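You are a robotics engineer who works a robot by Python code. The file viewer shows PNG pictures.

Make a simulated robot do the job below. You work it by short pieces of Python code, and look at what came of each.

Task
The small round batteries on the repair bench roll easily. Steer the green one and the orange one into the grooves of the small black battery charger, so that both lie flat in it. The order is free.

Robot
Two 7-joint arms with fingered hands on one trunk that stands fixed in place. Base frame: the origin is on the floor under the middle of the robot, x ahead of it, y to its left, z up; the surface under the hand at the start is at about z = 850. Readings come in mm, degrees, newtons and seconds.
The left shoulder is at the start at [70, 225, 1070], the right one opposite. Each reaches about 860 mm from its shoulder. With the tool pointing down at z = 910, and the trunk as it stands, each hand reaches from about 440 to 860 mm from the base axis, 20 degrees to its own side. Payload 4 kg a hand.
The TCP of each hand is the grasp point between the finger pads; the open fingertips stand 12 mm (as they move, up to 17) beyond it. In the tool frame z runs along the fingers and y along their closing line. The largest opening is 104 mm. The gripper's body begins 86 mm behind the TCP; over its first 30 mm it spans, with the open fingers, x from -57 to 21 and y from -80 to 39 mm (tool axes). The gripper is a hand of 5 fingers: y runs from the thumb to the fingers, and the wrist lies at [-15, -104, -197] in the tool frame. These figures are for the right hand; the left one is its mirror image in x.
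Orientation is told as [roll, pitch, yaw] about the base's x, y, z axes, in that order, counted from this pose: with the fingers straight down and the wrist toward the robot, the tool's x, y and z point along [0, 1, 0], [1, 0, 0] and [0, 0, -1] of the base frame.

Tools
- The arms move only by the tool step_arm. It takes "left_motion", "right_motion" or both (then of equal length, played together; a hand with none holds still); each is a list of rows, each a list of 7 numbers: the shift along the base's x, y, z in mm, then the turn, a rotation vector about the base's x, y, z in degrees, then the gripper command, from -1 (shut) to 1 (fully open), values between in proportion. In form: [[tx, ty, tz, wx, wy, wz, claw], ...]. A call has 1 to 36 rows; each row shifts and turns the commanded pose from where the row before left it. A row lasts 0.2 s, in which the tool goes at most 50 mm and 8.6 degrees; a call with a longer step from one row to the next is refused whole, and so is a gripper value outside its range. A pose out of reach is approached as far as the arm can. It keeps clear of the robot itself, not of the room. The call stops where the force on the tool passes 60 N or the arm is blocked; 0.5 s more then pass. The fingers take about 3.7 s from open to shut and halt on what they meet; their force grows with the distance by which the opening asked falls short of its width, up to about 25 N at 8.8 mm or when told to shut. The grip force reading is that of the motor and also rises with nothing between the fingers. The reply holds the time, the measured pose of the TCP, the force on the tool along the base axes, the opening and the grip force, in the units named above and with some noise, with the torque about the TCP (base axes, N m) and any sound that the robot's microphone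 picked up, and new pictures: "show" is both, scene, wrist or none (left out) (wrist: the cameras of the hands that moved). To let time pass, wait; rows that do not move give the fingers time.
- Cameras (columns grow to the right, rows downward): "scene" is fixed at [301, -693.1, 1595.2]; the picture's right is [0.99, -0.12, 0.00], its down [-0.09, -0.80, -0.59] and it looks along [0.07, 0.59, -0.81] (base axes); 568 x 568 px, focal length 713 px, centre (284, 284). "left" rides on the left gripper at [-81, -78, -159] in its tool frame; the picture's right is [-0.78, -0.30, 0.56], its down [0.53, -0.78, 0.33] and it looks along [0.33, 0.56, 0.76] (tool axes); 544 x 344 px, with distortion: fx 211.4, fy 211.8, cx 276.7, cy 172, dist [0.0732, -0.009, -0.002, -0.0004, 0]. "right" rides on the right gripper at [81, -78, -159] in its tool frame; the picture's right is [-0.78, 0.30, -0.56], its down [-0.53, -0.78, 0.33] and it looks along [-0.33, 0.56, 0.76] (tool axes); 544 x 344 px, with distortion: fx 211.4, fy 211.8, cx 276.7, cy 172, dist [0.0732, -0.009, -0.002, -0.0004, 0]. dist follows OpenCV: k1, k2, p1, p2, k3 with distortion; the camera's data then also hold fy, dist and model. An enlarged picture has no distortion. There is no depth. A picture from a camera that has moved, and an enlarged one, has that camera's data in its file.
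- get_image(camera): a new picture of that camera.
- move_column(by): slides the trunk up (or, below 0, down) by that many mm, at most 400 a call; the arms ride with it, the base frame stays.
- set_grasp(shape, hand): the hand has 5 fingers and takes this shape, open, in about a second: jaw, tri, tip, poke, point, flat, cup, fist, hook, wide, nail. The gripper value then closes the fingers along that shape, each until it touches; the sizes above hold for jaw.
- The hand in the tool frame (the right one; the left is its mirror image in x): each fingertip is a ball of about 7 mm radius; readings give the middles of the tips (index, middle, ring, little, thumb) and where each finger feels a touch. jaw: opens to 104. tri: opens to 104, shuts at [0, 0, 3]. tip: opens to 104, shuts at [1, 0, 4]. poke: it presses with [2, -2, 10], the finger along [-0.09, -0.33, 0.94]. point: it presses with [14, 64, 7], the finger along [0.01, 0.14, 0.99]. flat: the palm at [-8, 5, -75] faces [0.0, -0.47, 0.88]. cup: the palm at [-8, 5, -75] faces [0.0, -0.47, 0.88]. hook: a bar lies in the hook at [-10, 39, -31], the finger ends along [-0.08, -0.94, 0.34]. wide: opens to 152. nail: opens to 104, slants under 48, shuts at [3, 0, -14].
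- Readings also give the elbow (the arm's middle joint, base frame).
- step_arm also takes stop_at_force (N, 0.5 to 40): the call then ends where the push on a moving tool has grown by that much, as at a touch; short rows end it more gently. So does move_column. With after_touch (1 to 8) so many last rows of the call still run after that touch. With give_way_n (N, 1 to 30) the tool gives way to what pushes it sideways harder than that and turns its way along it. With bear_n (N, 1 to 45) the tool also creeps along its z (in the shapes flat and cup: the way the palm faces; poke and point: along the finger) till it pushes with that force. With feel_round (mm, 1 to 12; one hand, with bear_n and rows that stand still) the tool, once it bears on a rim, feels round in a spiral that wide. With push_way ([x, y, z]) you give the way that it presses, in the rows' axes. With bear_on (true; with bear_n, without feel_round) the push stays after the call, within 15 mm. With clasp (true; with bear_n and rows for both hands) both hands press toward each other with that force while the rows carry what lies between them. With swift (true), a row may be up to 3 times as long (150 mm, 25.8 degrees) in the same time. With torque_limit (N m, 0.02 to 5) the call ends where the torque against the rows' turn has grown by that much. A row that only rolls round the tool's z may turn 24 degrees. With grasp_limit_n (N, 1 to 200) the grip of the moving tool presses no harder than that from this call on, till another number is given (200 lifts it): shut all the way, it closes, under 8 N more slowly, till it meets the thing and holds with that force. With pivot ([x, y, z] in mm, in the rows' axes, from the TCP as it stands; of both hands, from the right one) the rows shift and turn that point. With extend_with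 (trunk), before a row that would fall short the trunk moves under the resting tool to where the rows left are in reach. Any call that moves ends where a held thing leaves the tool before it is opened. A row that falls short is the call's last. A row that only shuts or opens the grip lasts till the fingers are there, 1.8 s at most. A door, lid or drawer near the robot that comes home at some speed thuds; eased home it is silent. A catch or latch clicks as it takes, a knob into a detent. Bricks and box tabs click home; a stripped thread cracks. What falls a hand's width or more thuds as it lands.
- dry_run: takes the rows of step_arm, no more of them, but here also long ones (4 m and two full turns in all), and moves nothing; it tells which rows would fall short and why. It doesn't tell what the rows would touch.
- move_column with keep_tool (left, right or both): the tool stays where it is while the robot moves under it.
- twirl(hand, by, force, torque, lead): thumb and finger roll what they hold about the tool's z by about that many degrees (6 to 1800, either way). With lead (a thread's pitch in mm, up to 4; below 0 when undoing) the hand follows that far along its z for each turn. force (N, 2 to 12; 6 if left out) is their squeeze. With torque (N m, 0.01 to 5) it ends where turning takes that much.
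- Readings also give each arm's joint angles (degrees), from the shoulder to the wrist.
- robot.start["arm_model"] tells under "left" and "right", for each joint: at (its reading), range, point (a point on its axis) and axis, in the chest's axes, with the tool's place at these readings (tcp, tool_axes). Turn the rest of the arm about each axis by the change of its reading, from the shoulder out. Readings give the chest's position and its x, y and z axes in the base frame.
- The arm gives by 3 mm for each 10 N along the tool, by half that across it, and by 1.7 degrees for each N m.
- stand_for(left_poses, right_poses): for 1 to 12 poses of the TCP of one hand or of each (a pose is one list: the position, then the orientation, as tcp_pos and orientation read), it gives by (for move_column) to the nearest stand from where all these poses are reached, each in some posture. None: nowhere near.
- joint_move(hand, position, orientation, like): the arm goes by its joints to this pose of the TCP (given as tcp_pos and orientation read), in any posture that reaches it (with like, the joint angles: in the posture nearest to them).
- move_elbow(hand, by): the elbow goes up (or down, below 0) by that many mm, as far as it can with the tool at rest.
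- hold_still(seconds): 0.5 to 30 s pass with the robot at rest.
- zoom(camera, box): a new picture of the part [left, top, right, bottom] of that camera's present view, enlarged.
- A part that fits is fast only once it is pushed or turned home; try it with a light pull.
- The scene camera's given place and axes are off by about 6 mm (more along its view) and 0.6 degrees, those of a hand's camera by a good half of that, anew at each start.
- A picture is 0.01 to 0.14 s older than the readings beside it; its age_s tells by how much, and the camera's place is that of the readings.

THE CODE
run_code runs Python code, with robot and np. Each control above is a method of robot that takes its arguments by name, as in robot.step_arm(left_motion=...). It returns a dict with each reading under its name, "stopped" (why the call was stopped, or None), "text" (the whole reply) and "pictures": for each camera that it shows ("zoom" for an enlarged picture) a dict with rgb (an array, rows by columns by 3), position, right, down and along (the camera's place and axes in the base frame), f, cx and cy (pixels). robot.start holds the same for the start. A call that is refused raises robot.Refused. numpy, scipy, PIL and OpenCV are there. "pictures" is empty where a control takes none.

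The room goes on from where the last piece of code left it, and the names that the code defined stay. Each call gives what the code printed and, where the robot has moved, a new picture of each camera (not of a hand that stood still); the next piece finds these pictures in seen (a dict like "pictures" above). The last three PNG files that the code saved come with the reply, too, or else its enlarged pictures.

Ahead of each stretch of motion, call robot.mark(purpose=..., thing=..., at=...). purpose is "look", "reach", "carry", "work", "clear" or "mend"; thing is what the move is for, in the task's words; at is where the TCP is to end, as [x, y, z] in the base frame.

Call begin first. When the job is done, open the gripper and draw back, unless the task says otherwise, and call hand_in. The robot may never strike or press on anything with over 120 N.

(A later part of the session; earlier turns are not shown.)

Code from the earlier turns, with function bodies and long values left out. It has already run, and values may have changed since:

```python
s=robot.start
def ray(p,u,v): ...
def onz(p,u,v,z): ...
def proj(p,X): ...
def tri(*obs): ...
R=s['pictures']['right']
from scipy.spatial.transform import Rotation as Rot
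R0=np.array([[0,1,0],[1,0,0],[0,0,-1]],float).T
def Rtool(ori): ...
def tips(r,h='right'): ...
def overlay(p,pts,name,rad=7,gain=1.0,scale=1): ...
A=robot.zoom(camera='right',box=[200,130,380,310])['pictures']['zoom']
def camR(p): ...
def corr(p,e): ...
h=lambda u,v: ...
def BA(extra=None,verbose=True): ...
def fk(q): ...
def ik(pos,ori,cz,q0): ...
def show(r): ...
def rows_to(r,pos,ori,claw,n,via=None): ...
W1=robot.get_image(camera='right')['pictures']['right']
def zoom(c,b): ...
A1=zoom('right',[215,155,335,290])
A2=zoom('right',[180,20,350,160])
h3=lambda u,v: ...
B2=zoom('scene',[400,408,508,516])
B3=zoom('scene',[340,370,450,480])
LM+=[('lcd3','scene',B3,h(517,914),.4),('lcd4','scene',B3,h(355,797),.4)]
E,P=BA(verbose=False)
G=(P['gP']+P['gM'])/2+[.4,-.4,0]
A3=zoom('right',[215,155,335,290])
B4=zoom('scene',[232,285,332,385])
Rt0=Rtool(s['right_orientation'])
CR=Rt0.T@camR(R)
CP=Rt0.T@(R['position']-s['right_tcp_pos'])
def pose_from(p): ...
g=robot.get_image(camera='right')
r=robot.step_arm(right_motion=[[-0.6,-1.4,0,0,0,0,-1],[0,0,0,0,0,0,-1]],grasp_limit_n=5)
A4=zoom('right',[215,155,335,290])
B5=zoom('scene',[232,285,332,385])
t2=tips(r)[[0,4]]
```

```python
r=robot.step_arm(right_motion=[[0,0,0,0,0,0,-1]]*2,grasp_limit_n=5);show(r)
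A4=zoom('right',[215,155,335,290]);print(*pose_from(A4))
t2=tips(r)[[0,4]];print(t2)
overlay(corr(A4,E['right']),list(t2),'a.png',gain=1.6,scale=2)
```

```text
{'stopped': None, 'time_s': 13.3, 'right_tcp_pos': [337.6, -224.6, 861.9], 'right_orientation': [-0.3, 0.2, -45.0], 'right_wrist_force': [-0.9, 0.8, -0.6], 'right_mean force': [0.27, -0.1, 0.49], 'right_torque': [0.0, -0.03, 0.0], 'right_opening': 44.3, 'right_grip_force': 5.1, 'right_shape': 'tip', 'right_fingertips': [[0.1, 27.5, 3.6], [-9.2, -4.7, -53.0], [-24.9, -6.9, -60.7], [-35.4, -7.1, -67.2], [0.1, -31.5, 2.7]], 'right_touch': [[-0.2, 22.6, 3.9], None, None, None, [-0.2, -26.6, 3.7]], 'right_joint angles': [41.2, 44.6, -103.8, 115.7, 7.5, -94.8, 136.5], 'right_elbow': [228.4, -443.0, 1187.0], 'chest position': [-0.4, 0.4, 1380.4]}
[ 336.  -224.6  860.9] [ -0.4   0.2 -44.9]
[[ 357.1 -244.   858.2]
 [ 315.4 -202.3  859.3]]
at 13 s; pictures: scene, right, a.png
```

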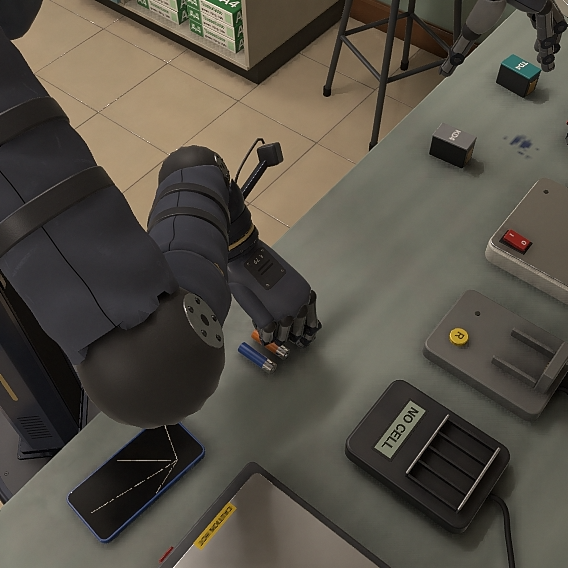

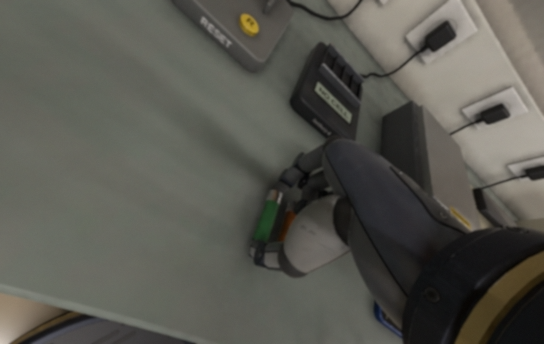

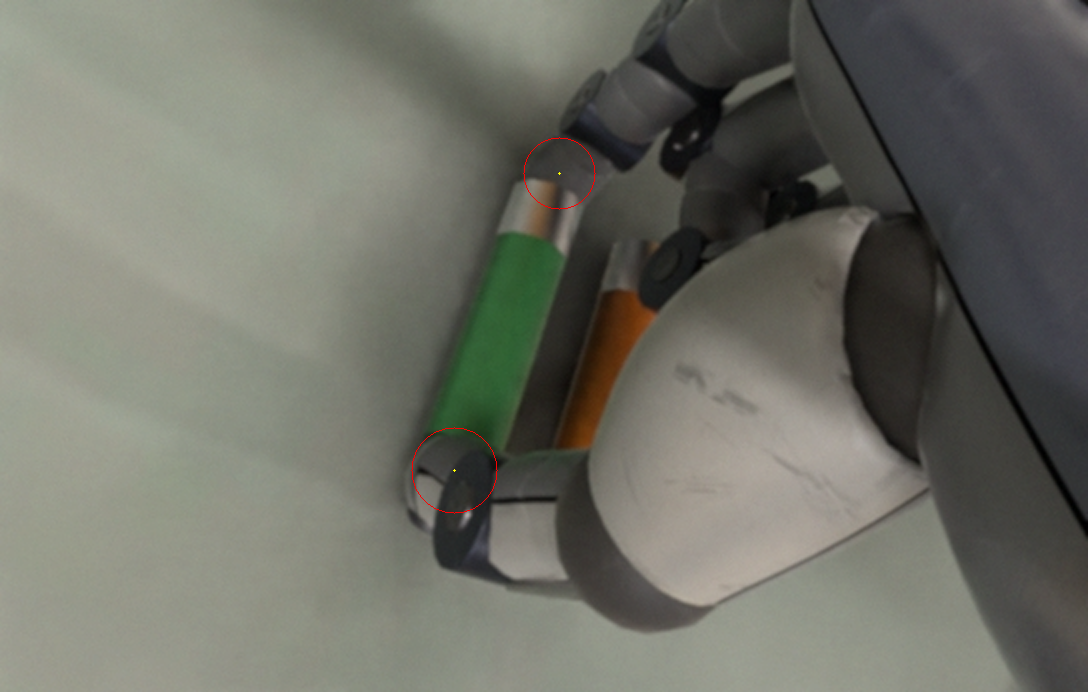

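```python
cS=corr(B2,E['scene'])
wl=[onz(cS,*h(u,v),878) for u,v in [(520,114),(418,257),(312,402),(203,552),(92,706)]]
wr=[onz(cS,*h(u,v),878) for u,v in [(1008,437),(910,587),(809,741),(705,899),(597,1060)]]
for a,b in zip(wl,wr): print(a,b,np.degrees(np.arctan2(*(b-a)[[1,0]])),np.linalg.norm(b-a))
GR=[(wl[i]+wl[i+1]+wr[i]+wr[i+1])/4 for i in range(4)];print(GR)
U=np.array([np.cos(np.radians(-44.9)),np.sin(np.radians(-44.9)),0]);V=np.array([-U[1],U[0],0])
T=GR[2]+2*U
robot.mark(purpose='carry',thing='green battery',at=[float(T[0]),float(T[1]),894])
p=np.array(r['right_tcp_pos'])
r=robot.step_arm(right_motion=rows_to(r,[T[0],T[1],906],[0,0,-44.9],-1,18,via=[p+[0,0,90],[T[0]-15,T[1]+20,955]]));show(r)
A5=zoom('right',[215,155,335,290]);B6=zoom('scene',[390,398,508,516]);print(*pose_from(A5))
t2=tips(r)[[0,4]];print(t2)
overlay(corr(A5,E['right']),wl+wr+[P[k] for k in ('railA1','railB1')],'a.png',rad=1,gain=2.2,scale=3);overlay(corr(B6,E['scene']),list(t2),'b.png',gain=1.8,scale=2)
```

```text
[ 501.3 -372.6  878. ] [ 541.2 -412.6  878. ] -45.08814728884962 56.55863035906109
[ 487.2 -386.9  878. ] [ 527.2 -426.9  878. ] -44.93167427893095 56.57574430364686
[ 472.9 -401.1  878. ] [ 513.1 -441.1  878. ] -44.87536419501602 56.76734973727753
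[ 458.5 -415.4  878. ] [ 499.  -455.4  878. ] -44.70008967678968 56.881130122181354
[ 444.2 -429.7  878. ] [ 484.7 -469.5  878. ] -44.53820441549817 56.77443125217752
[array([ 514.2, -399.7,  878. ]), array([ 500.1, -414. ,  878. ]), array([ 485.9, -428.2,  878. ]), array([ 471.6, -442.5,  878. ])]
{'stopped': 'stopped in row 10 (right hand): the held thing left the tool; the commanded pose is now the measured one', 'time_s': 15.6, 'right_tcp_pos': [416.6, -334.4, 936.6], 'right_orientation': [0.0, -0.2, -45.1], 'right_wrist_force': [0.4, 0.1, -0.1], 'right_torque': [0.0, -0.03, 0.0], 'right_opening': 25.5, 'right_grip_force': 0.1, 'right_shape': 'tip', 'right_fingertips': [[0.2, 19.5, 4.1], [-9.5, -3.8, -49.1], [-25.9, -6.8, -57.1], [-36.7, -9.3, -62.8], [-0.3, -22.7, 3.5]], 'right_joint angles': [53.7, 63.4, -98.5, 118.3, 18.1, -80.5, 121.1], 'right_elbow': [202.8, -512.1, 1281.9], 'chest position': [0.6, -2.0, 1380.3]}
[ 415.7 -334.   935.5] [ -0.1  -0.1 -45. ]
[[ 430.5 -348.1  932.6]
 [ 400.4 -318.5  933. ]]
at 16 s; pictures: scene, right, a.png, b.png
```

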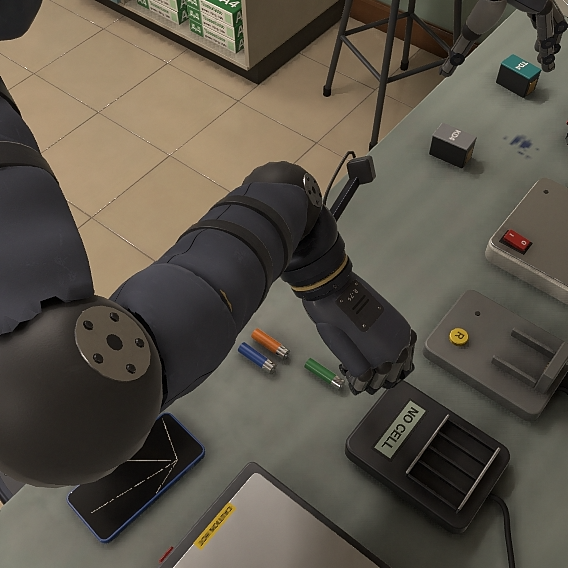

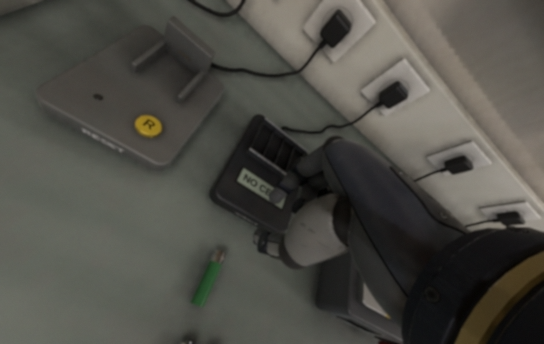

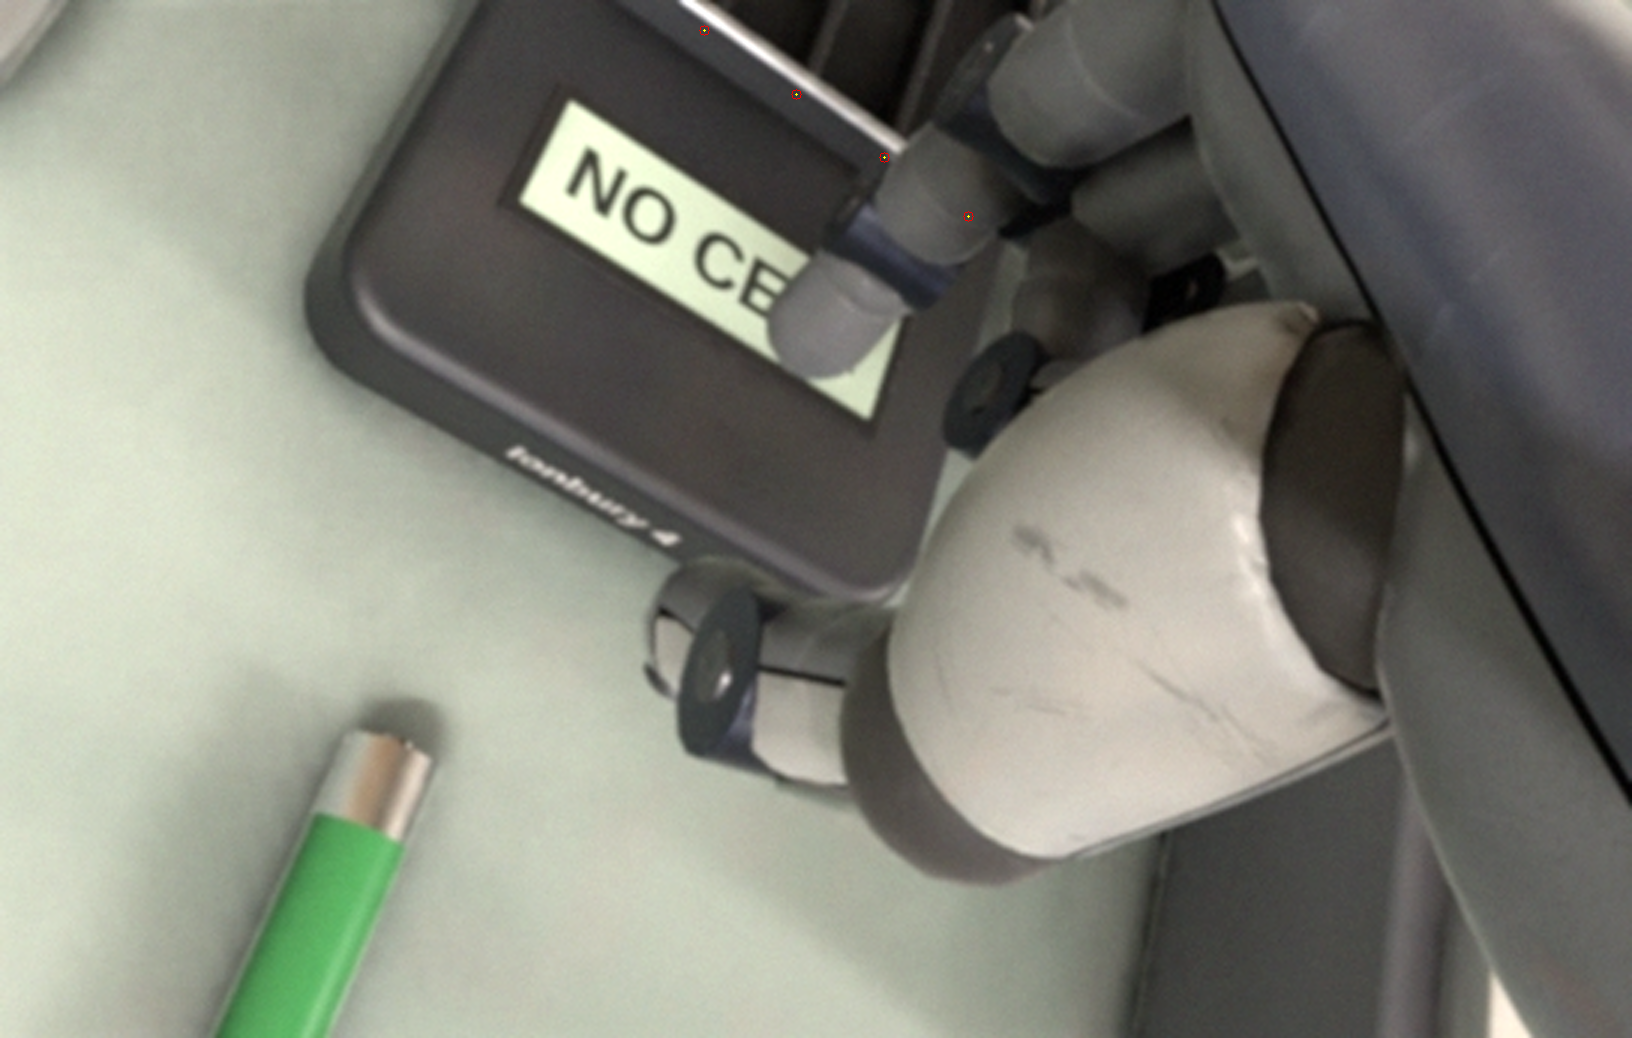

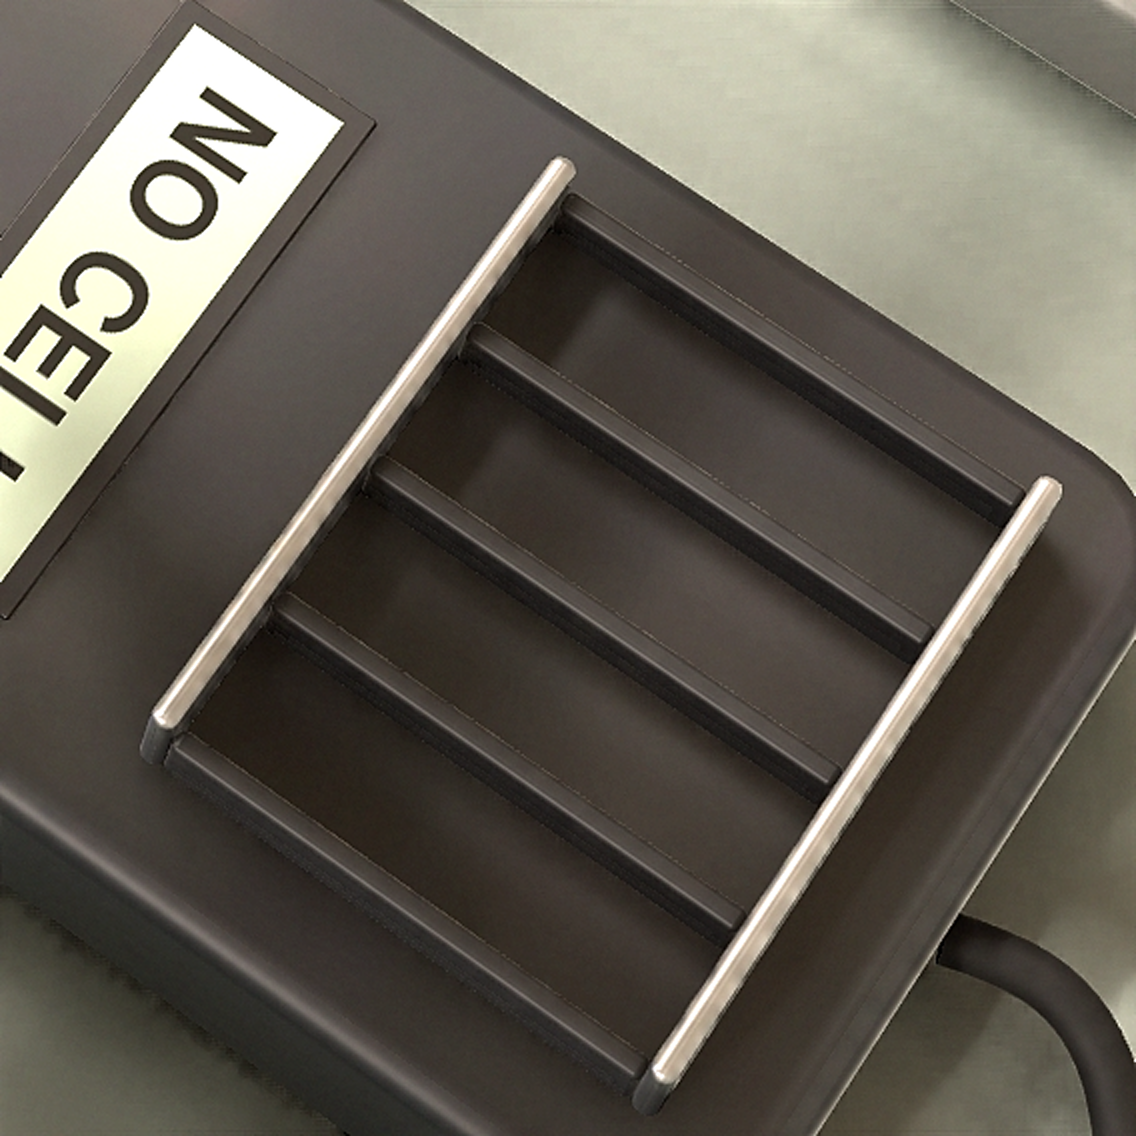

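```python
print(r['text'])
A6=zoom('right',[160,225,260,344]);B7=zoom('scene',[235,295,360,420]);A7=zoom('right',[200,100,320,235])
overlay(A6,[],'a.png',gain=1.5,scale=3);overlay(corr(B7,E['scene']),[P['oP'],P['bP']],'b.png',rad=1,gain=1.4,scale=2);overlay(corr(A7,E['right']),[P[k] for k in P],'c.png',rad=1,gain=2,scale=3)
print(*pose_from(A6))
```

```text
time_s: 15.6
left_tcp_pos: [610.3, -29.5, 1071.4]
left_orientation: [0.0, -0.1, 0.1]
left_wrist_force: [0.0, -0.3, -0.6]
left_torque: [0.0, 0.01, -0.01]
left_opening: 103.6
left_grip_force: 0.2
left_shape: jaw
left_fingertips: [[-6.2, 57.8, 3.5], [10.5, 59.0, 4.1], [27.7, 60.4, 0.1], [43.7, 57.3, -19.4], [0.1, -58.7, 1.7]]
left_joint angles: [49.4, 2.6, -52.4, 82.1, 11.4, -87.7, 51.1]
left_elbow: [328.1, 223.4, 1176.2]
right_tcp_pos: [416.6, -334.4, 936.6]
right_orientation: [0.0, -0.2, -45.1]
right_wrist_force: [0.4, 0.1, -0.1]
right_torque: [0.0, -0.03, 0.0]
right_opening: 25.5
right_grip_force: 0.1
right_shape: tip
right_fingertips: [[0.2, 19.5, 4.1], [-9.5, -3.8, -49.1], [-25.9, -6.8, -57.1], [-36.7, -9.3, -62.8], [-0.3, -22.7, 3.5]]
right_joint angles: [53.7, 63.4, -98.5, 118.3, 18.1, -80.5, 121.1]
right_elbow: [202.8, -512.1, 1281.9]
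right joints allow a turn about the tool's z of: [80.0, -80.0]
trunk travel left (down, up): [-876.0, 64.0]
chest position: [0.6, -2.0, 1380.3]
chest axes: [[1.0, 0.0, -0.0003], [0.0, 1.0, 0.0005], [0.0003, -0.0005, 1.0]]
stopped in row 10 (right hand): the held thing left the tool; the commanded pose is now the measured one
[ 415.7 -333.9  935.7] [ -0.1  -0.2 -45. ]
at 16 s; pictures: a.png, b.png, c.png
```

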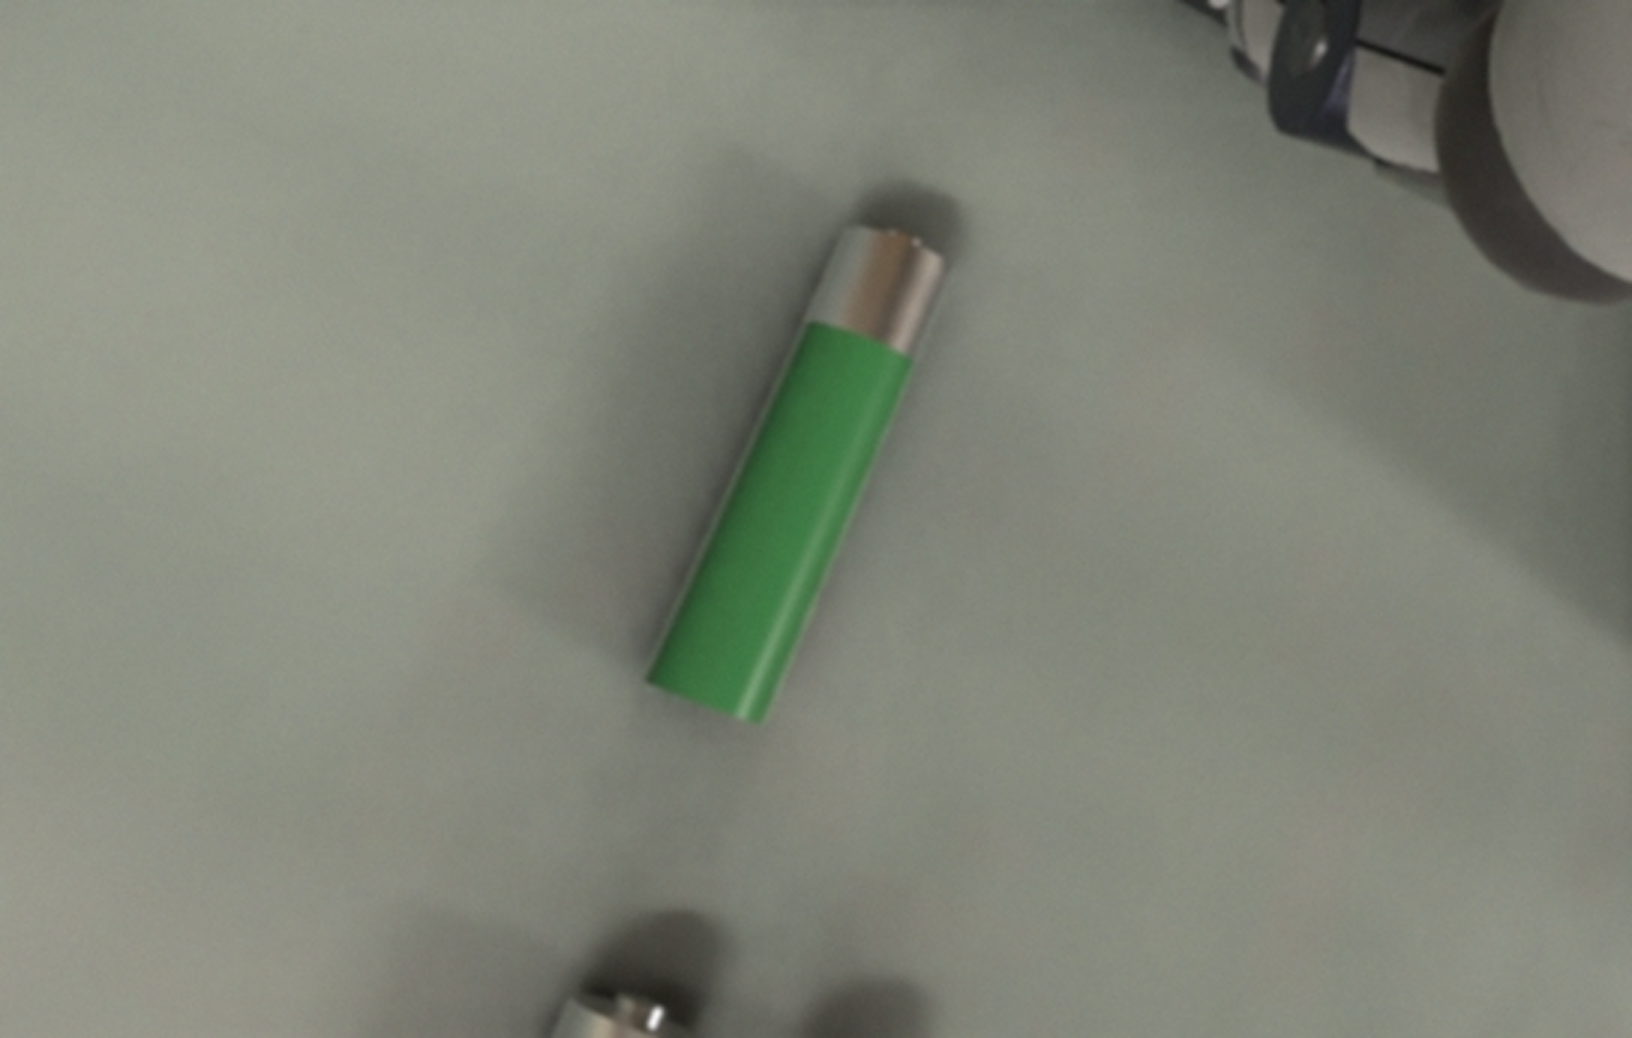

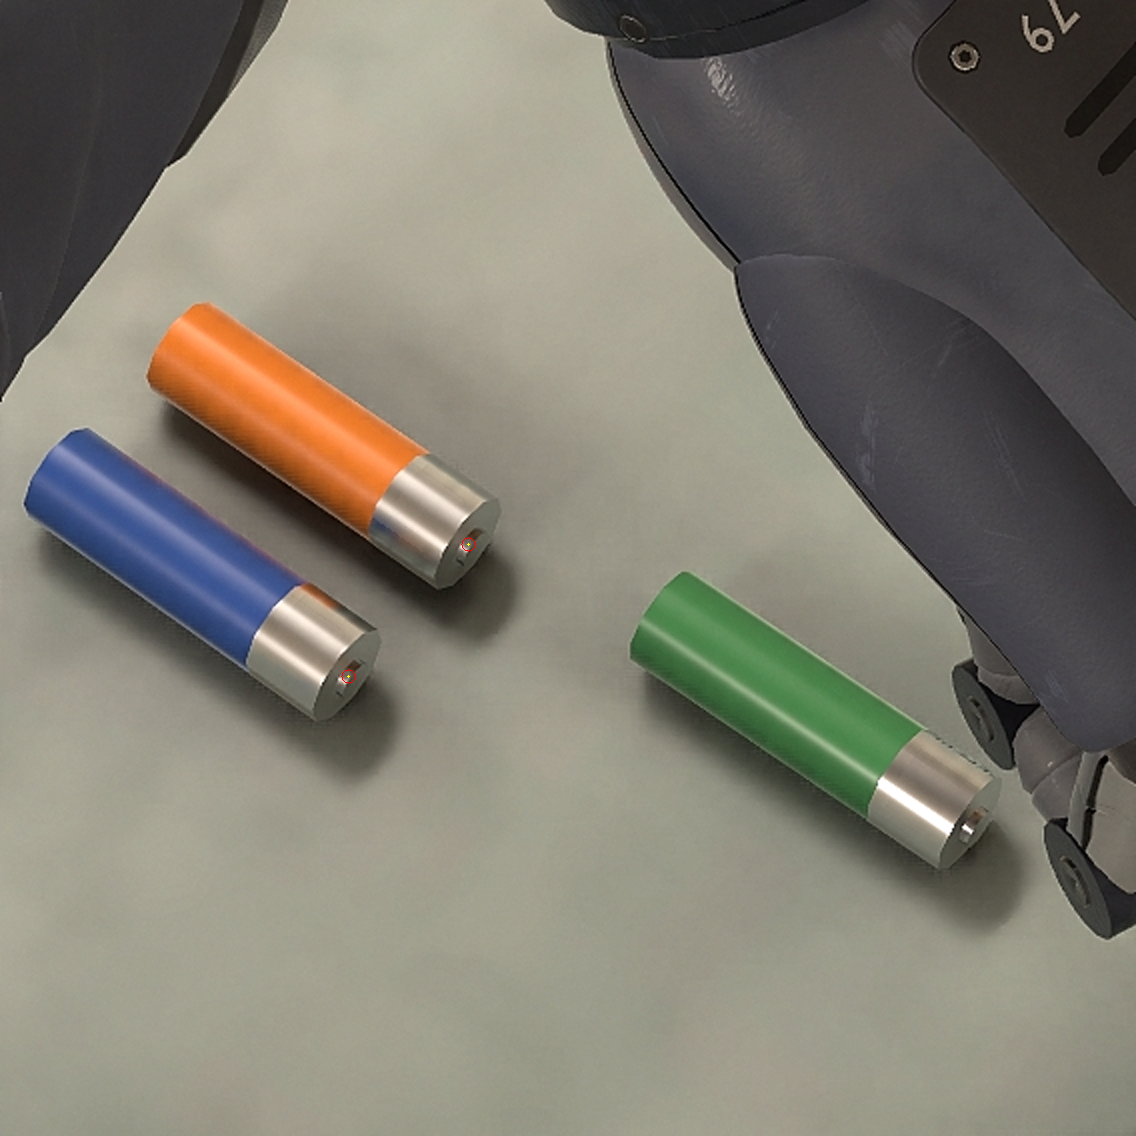

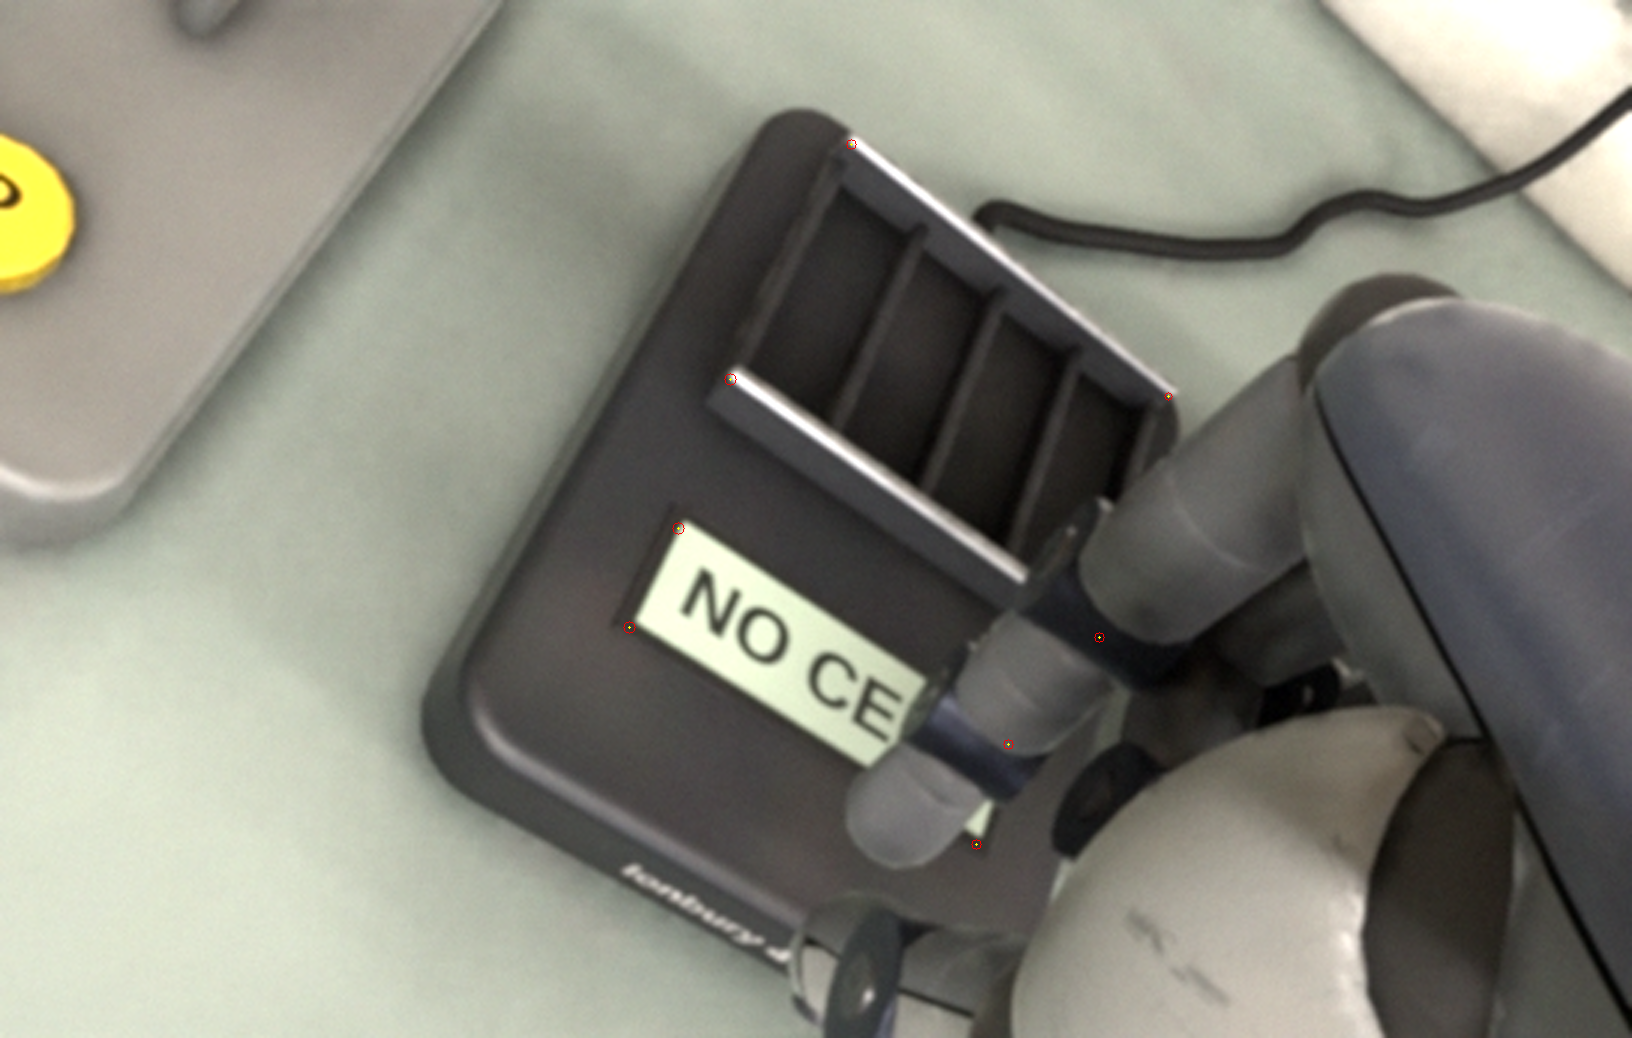

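```python
LM+=[('lcd','right',A7,h3(683,519),.6),('lcd2','right',A7,h3(634,620),.6),('lcd4','right',A7,h3(981,838),.6),('railA1','right',A7,h3(736,373),.8),('railB1','right',A7,h3(855,140),.8),('railB2','right',A7,h3(1171,391),.8),
('g2P','right',A6,h3(895,245),.6),('g2M','right',A6,h3(705,702),.6),('g2P','scene',B7,h(970,824),.4),('g2M','scene',B7,h(661,617),.5),
('gM','right',A3,h(474,442),.6)]
E,P=BA(extra=lambda P:[(P[k][2]-857.2)/.7 for k in ('gP','oP','g2P','g2M')],verbose=False)
print(E)
for k in P: print(k,P[k])
P['oM']=onz(corr(B7,E['scene']),*h(179,347),P['oP'][2]);print(P['oM'])
G=(P['g2P']+P['g2M'])/2;d=P['g2P']-P['g2M'];ga=np.degrees(np.arctan2(d[1],d[0]));print(G,ga,np.linalg.norm(d))
cS=corr(B2,E['scene'])
wl=[onz(cS,*h(u,v),878.5) for u,v in [(520,114),(418,257),(312,402),(203,552),(92,706)]]
wr=[onz(cS,*h(u,v),878.5) for u,v in [(1008,437),(910,587),(809,741),(705,899),(597,1060)]]
GR=[(wl[i]+wl[i+1]+wr[i]+wr[i+1])/4 for i in range(4)];print(GR)
for (a,b) in [((910,587),(920,228)),((809,741),(998,291)),((705,899),(1075,350))]: print(tri((cS,*h(*a)),(corr(A7,E['right']),*h3(*b))))
rows=rows_to(r,[G[0],G[1],890],[0,0,ga+90],-0.5,18,via=[[G[0]+15,G[1]-15,940]])
print(robot.dry_run(right_motion=rows+[[0,0,-40,0,0,0,-.5],[0,0,50,0,0,0,-.5],[110,-135,0,0,0,0,-.5],[0,0,-20,0,0,0,-.5],[0,0,30,0,0,0,-.5],[-167,185,-10,0,0,0,-.5],[0,0,-50,0,0,0,-.5]])['text'])
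```

```text
{'scene': array([-5.8, -3.7,  3.4, -0.5, -0.8,  0.1]), 'right': array([ 0.6, -0.8, -3.3,  0.4,  0.5, -0.4]), 'left': array([-1.4,  4.1,  2.2, -0.2, -0.2,  0.3])}
Rbtn [ 539.  -269.7  877.2]
bP [ 318.1 -277.9  856.3]
btip [ 318.5 -280.6  859.1]
g2M [ 359.7 -274.7  857.3]
g2P [ 395.1 -308.6  856.9]
gM [ 318.6 -208.   857.3]
gP [ 353.7 -242.4  856.7]
gtip [ 354.3 -243.9  857.3]
lcd [ 479.7 -358.9  874.9]
lcd2 [ 465.3 -344.8  874.7]
lcd3 [ 429.7 -408.8  875.2]
lcd4 [ 415.4 -394.7  875.3]
led [ 571.1 -237.9  872. ]
led2 [708.8 -65.6 885.3]
oP [ 335.8 -260.4  856.9]
otip [ 336.4 -262.3  858.2]
railA1 [ 500.3 -371.4  884.8]
railA2 [ 442.5 -430.3  884.4]
railB1 [ 543.5 -414.5  885.1]
railB2 [ 486.2 -473.1  884.1]
swO [ 651.2 -150.8  888.1]
[ 300.7 -225.9  856.9]
[ 377.4 -291.6  857.1] -43.758465201334204 49.05443095169512
[array([ 514.8, -400.1,  878.5]), array([ 500.7, -414.3,  878.5]), array([ 486.5, -428.6,  878.5]), array([ 472.2, -442.9,  878.5])]
(array([ 527.7, -427.6,  879.6]), [0.13263606665109967, 0.13263606665104016])
(array([ 513.6, -441.7,  879.3]), [0.0456319395580488, 0.045631939557956504])
(array([ 499.4, -456.1,  879.5]), [0.06771530683609574, 0.06771530683625629])
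every row is in reach
right fingertips at the last pose, as now bent (base frame): [[325.0, -235.0, 846.0], [324.0, -250.0, 897.0], [333.0, -263.0, 905.0], [340.0, -272.0, 912.0], [312.0, -249.0, 847.0]]
at 16 s; pictures: scene, right
```

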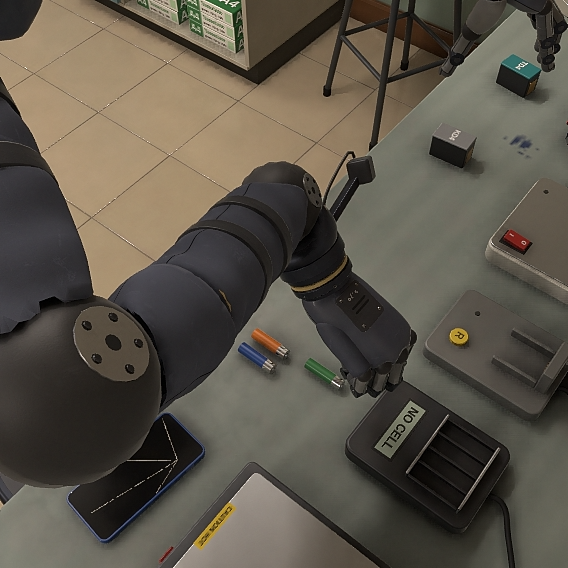

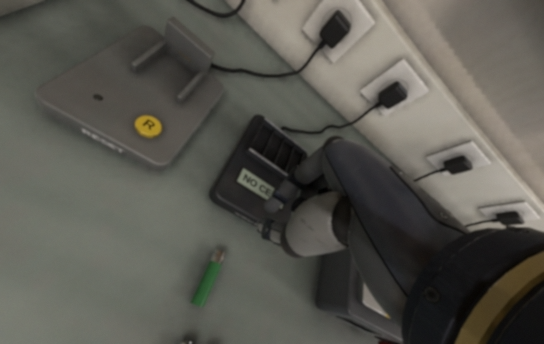

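```python
robot.mark(purpose='mend',thing='green battery',at=[float(G[0]),float(G[1]),850])
r=robot.set_grasp(shape='nail',hand='right');show(r)
r=robot.step_arm(right_motion=rows_to(r,[G[0]+1,G[1]-1,880],[0,0,ga+90],-0.5,18,via=[[G[0]+15,G[1]-15,935]]));show(r)
A8=zoom('right',[225,145,335,280]);B8=zoom('scene',[270,300,390,420]);print(*pose_from(A8))
t2=tips(r)[[0,4]];print(t2)
overlay(corr(A8,E['right']),list(t2),'a.png',gain=1.6,scale=3);overlay(corr(B8,E['scene']),list(t2),'b.png',gain=1.5,scale=2)
```

```text
{'stopped': None, 'time_s': 17.2, 'right_tcp_pos': [416.5, -334.2, 936.9], 'right_orientation': [0.0, -0.3, -45.1], 'right_wrist_force': [-0.2, -0.3, 0.1], 'right_torque': [-0.01, -0.02, 0.02], 'right_opening': 96.9, 'right_grip_force': 0.1, 'right_shape': 'nail', 'right_fingertips': [[0.4, 50.9, 4.8], [-9.3, -3.8, -47.4], [-24.9, -7.2, -54.5], [-36.2, -9.2, -61.7], [-0.2, -56.9, 2.3]], 'right_joint angles': [53.7, 63.4, -98.5, 118.4, 17.9, -80.6, 121.2], 'right_elbow': [202.8, -512.1, 1281.9], 'chest position': [0.4, -1.5, 1380.3]}
{'stopped': None, 'time_s': 21.2, 'right_tcp_pos': [379.1, -293.5, 880.4], 'right_orientation': [-0.1, 0.3, 46.4], 'right_wrist_force': [-0.3, 0.6, 0.4], 'right_torque': [-0.01, 0.01, 0.01], 'right_opening': 25.9, 'right_grip_force': 0.1, 'right_shape': 'nail', 'right_fingertips': [[2.0, 20.1, -13.9], [-9.3, -3.8, -47.4], [-24.9, -7.2, -54.5], [-37.3, -7.6, -62.0], [2.5, -20.4, -15.5]], 'right_joint angles': [67.9, 68.7, -125.5, 105.4, 8.0, -6.6, 55.9], 'right_elbow': [192.0, -526.3, 1318.8], 'chest position': [0.5, -1.5, 1380.5]}
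[ 377.8 -294.7  879.2] [-0.3  0.3 46.4]
[[ 391.5 -277.5  894.2]
 [ 363.3 -306.5  896. ]]
at 21 s; pictures: scene, right, a.png, b.png
```

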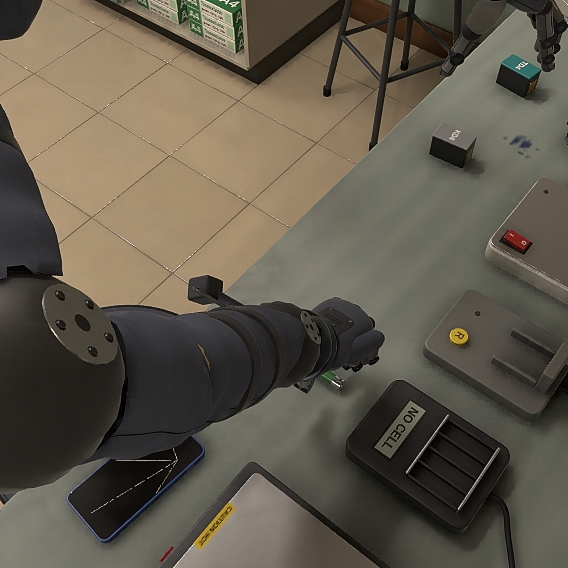

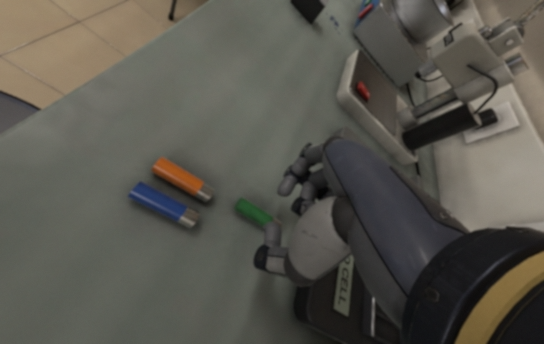

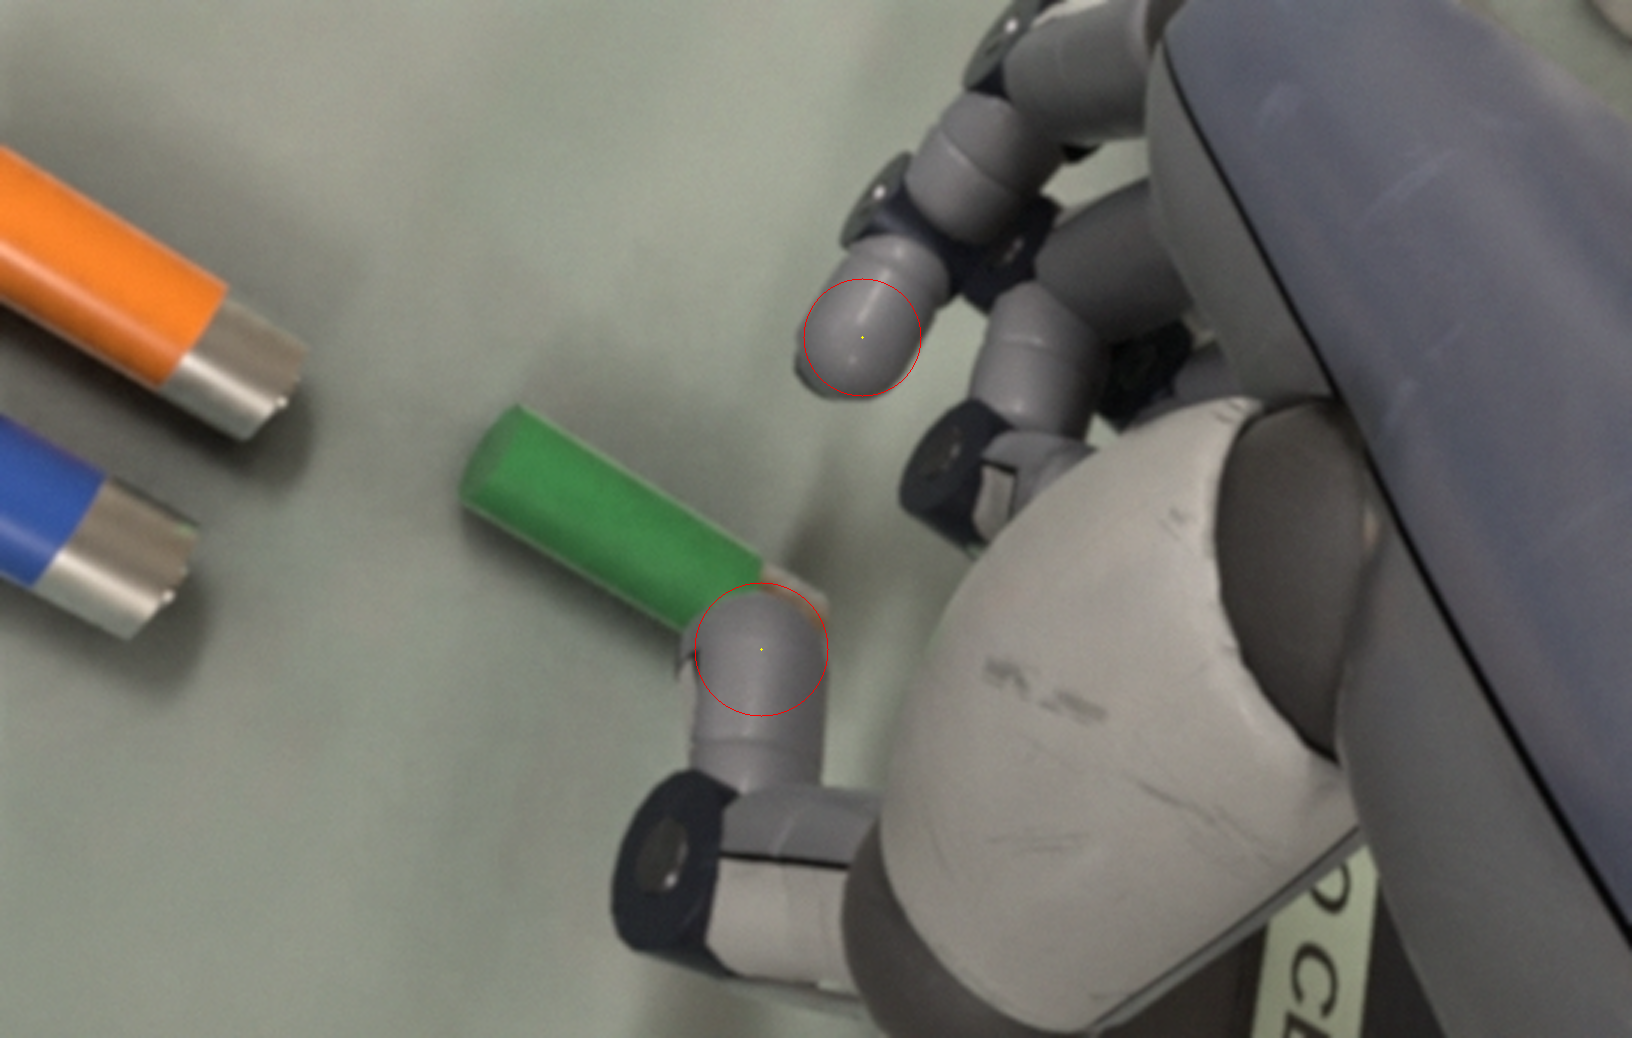

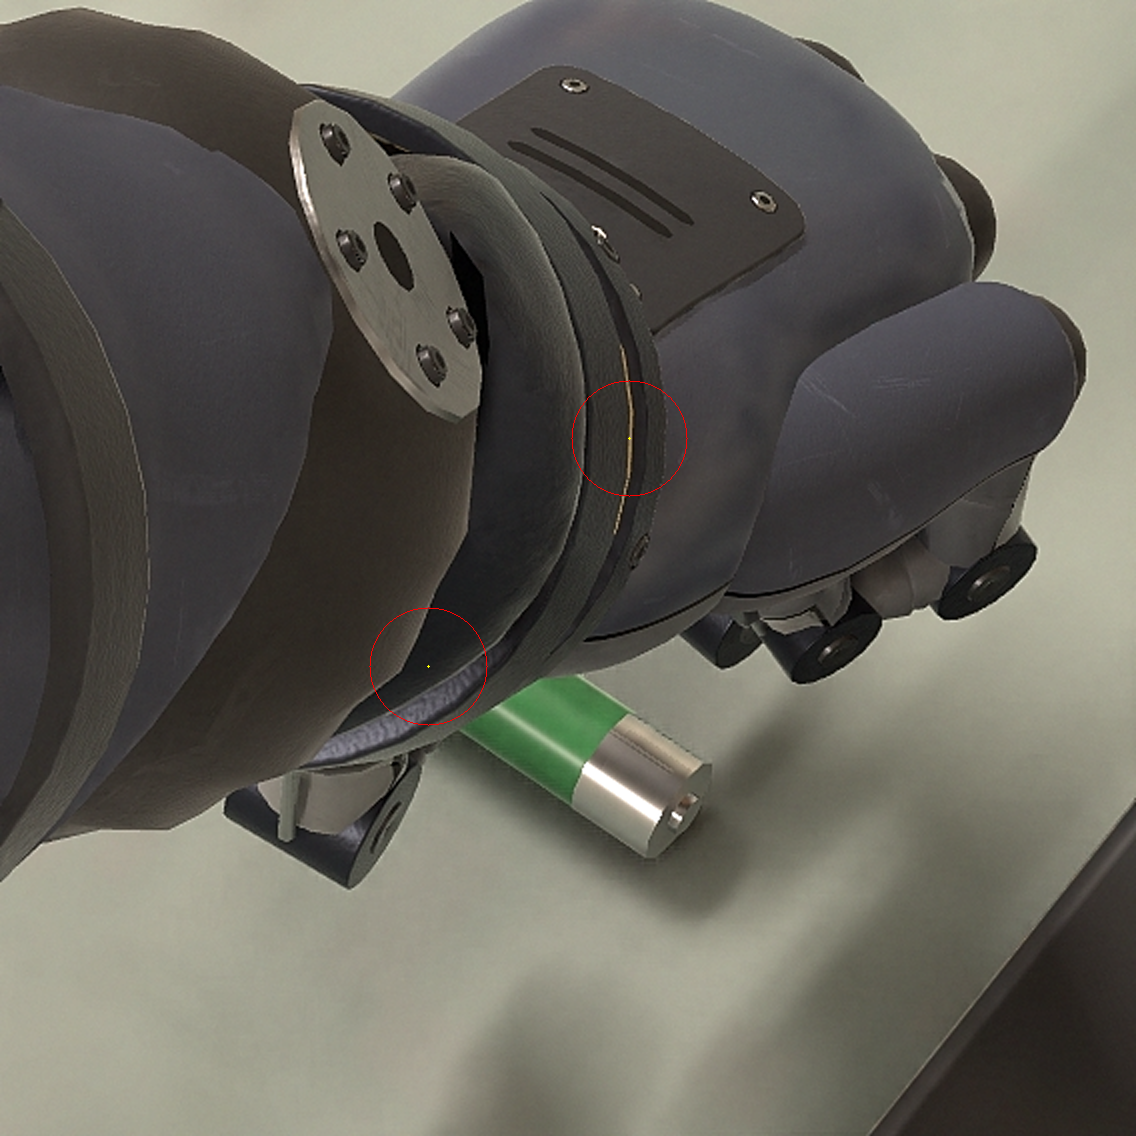

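```python
print(onz(corr(A8,E['right']),*h3(492,455),857.1),P['g2M'])
robot.mark(purpose='mend',thing='green battery',at=[float(G[0]+1.7),float(G[1]-1.7),844])
r=robot.step_arm(right_motion=[[0,0,dz,0,0,0,-.5] for dz in (-5,-10,-10,-5,-2)]);show(r)
r=robot.step_arm(right_motion=[[0,0,0,0,0,0,-.5]]*2,bear_n=3);show(r)
A9=zoom('right',[225,145,335,280]);print(*pose_from(A9))
t2=tips(r)[[0,4]];print(t2)
overlay(corr(A9,E['right']),list(t2)+[P['g2M'],P['g2P']],'a.png',gain=1.6,scale=2)
```

```text
[ 360.4 -276.1  857.1] [ 359.7 -274.7  857.3]
{'stopped': None, 'time_s': 22.5, 'right_tcp_pos': [377.2, -293.0, 848.4], 'right_orientation': [-0.2, 0.3, 46.4], 'right_wrist_force': [0.0, 0.2, 0.3], 'right_torque': [0.02, -0.01, -0.01], 'right_opening': 25.9, 'right_grip_force': 0.0, 'right_shape': 'nail', 'right_fingertips': [[2.0, 20.1, -13.9], [-9.3, -3.8, -47.4], [-24.9, -7.2, -54.5], [-37.3, -7.6, -62.0], [2.5, -20.4, -15.5]], 'right_joint angles': [56.2, 66.3, -115.5, 99.7, 4.1, -5.3, 57.1], 'right_elbow': [186.6, -520.9, 1288.8], 'chest position': [0.4, -1.5, 1380.5]}
{'stopped': None, 'time_s': 23.4, 'right_tcp_pos': [377.9, -292.3, 846.9], 'right_orientation': [-0.2, 0.4, 46.4], 'right_wrist_force': [-0.5, 0.2, 1.1], 'right_mean force': [0.12, -0.01, 0.11], 'right_torque': [0.0, -0.01, -0.02], 'right_opening': 25.9, 'right_grip_force': 0.2, 'right_shape': 'nail', 'right_fingertips': [[2.0, 20.1, -13.9], [-9.3, -3.8, -47.4], [-24.9, -7.2, -54.5], [-37.3, -7.6, -62.0], [2.5, -20.4, -15.5]], 'right_joint angles': [55.5, 66.0, -114.9, 99.3, 3.9, -5.3, 57.1], 'right_elbow': [190.9, -520.3, 1289.4], 'chest position': [0.4, -1.5, 1380.5]}
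[ 377.1 -294.3  843.1] [-0.3  0.3 46.3]
[[ 390.3 -276.3  860.7]
 [ 362.1 -305.2  862.5]]
at 23 s; pictures: scene, right, a.png
```

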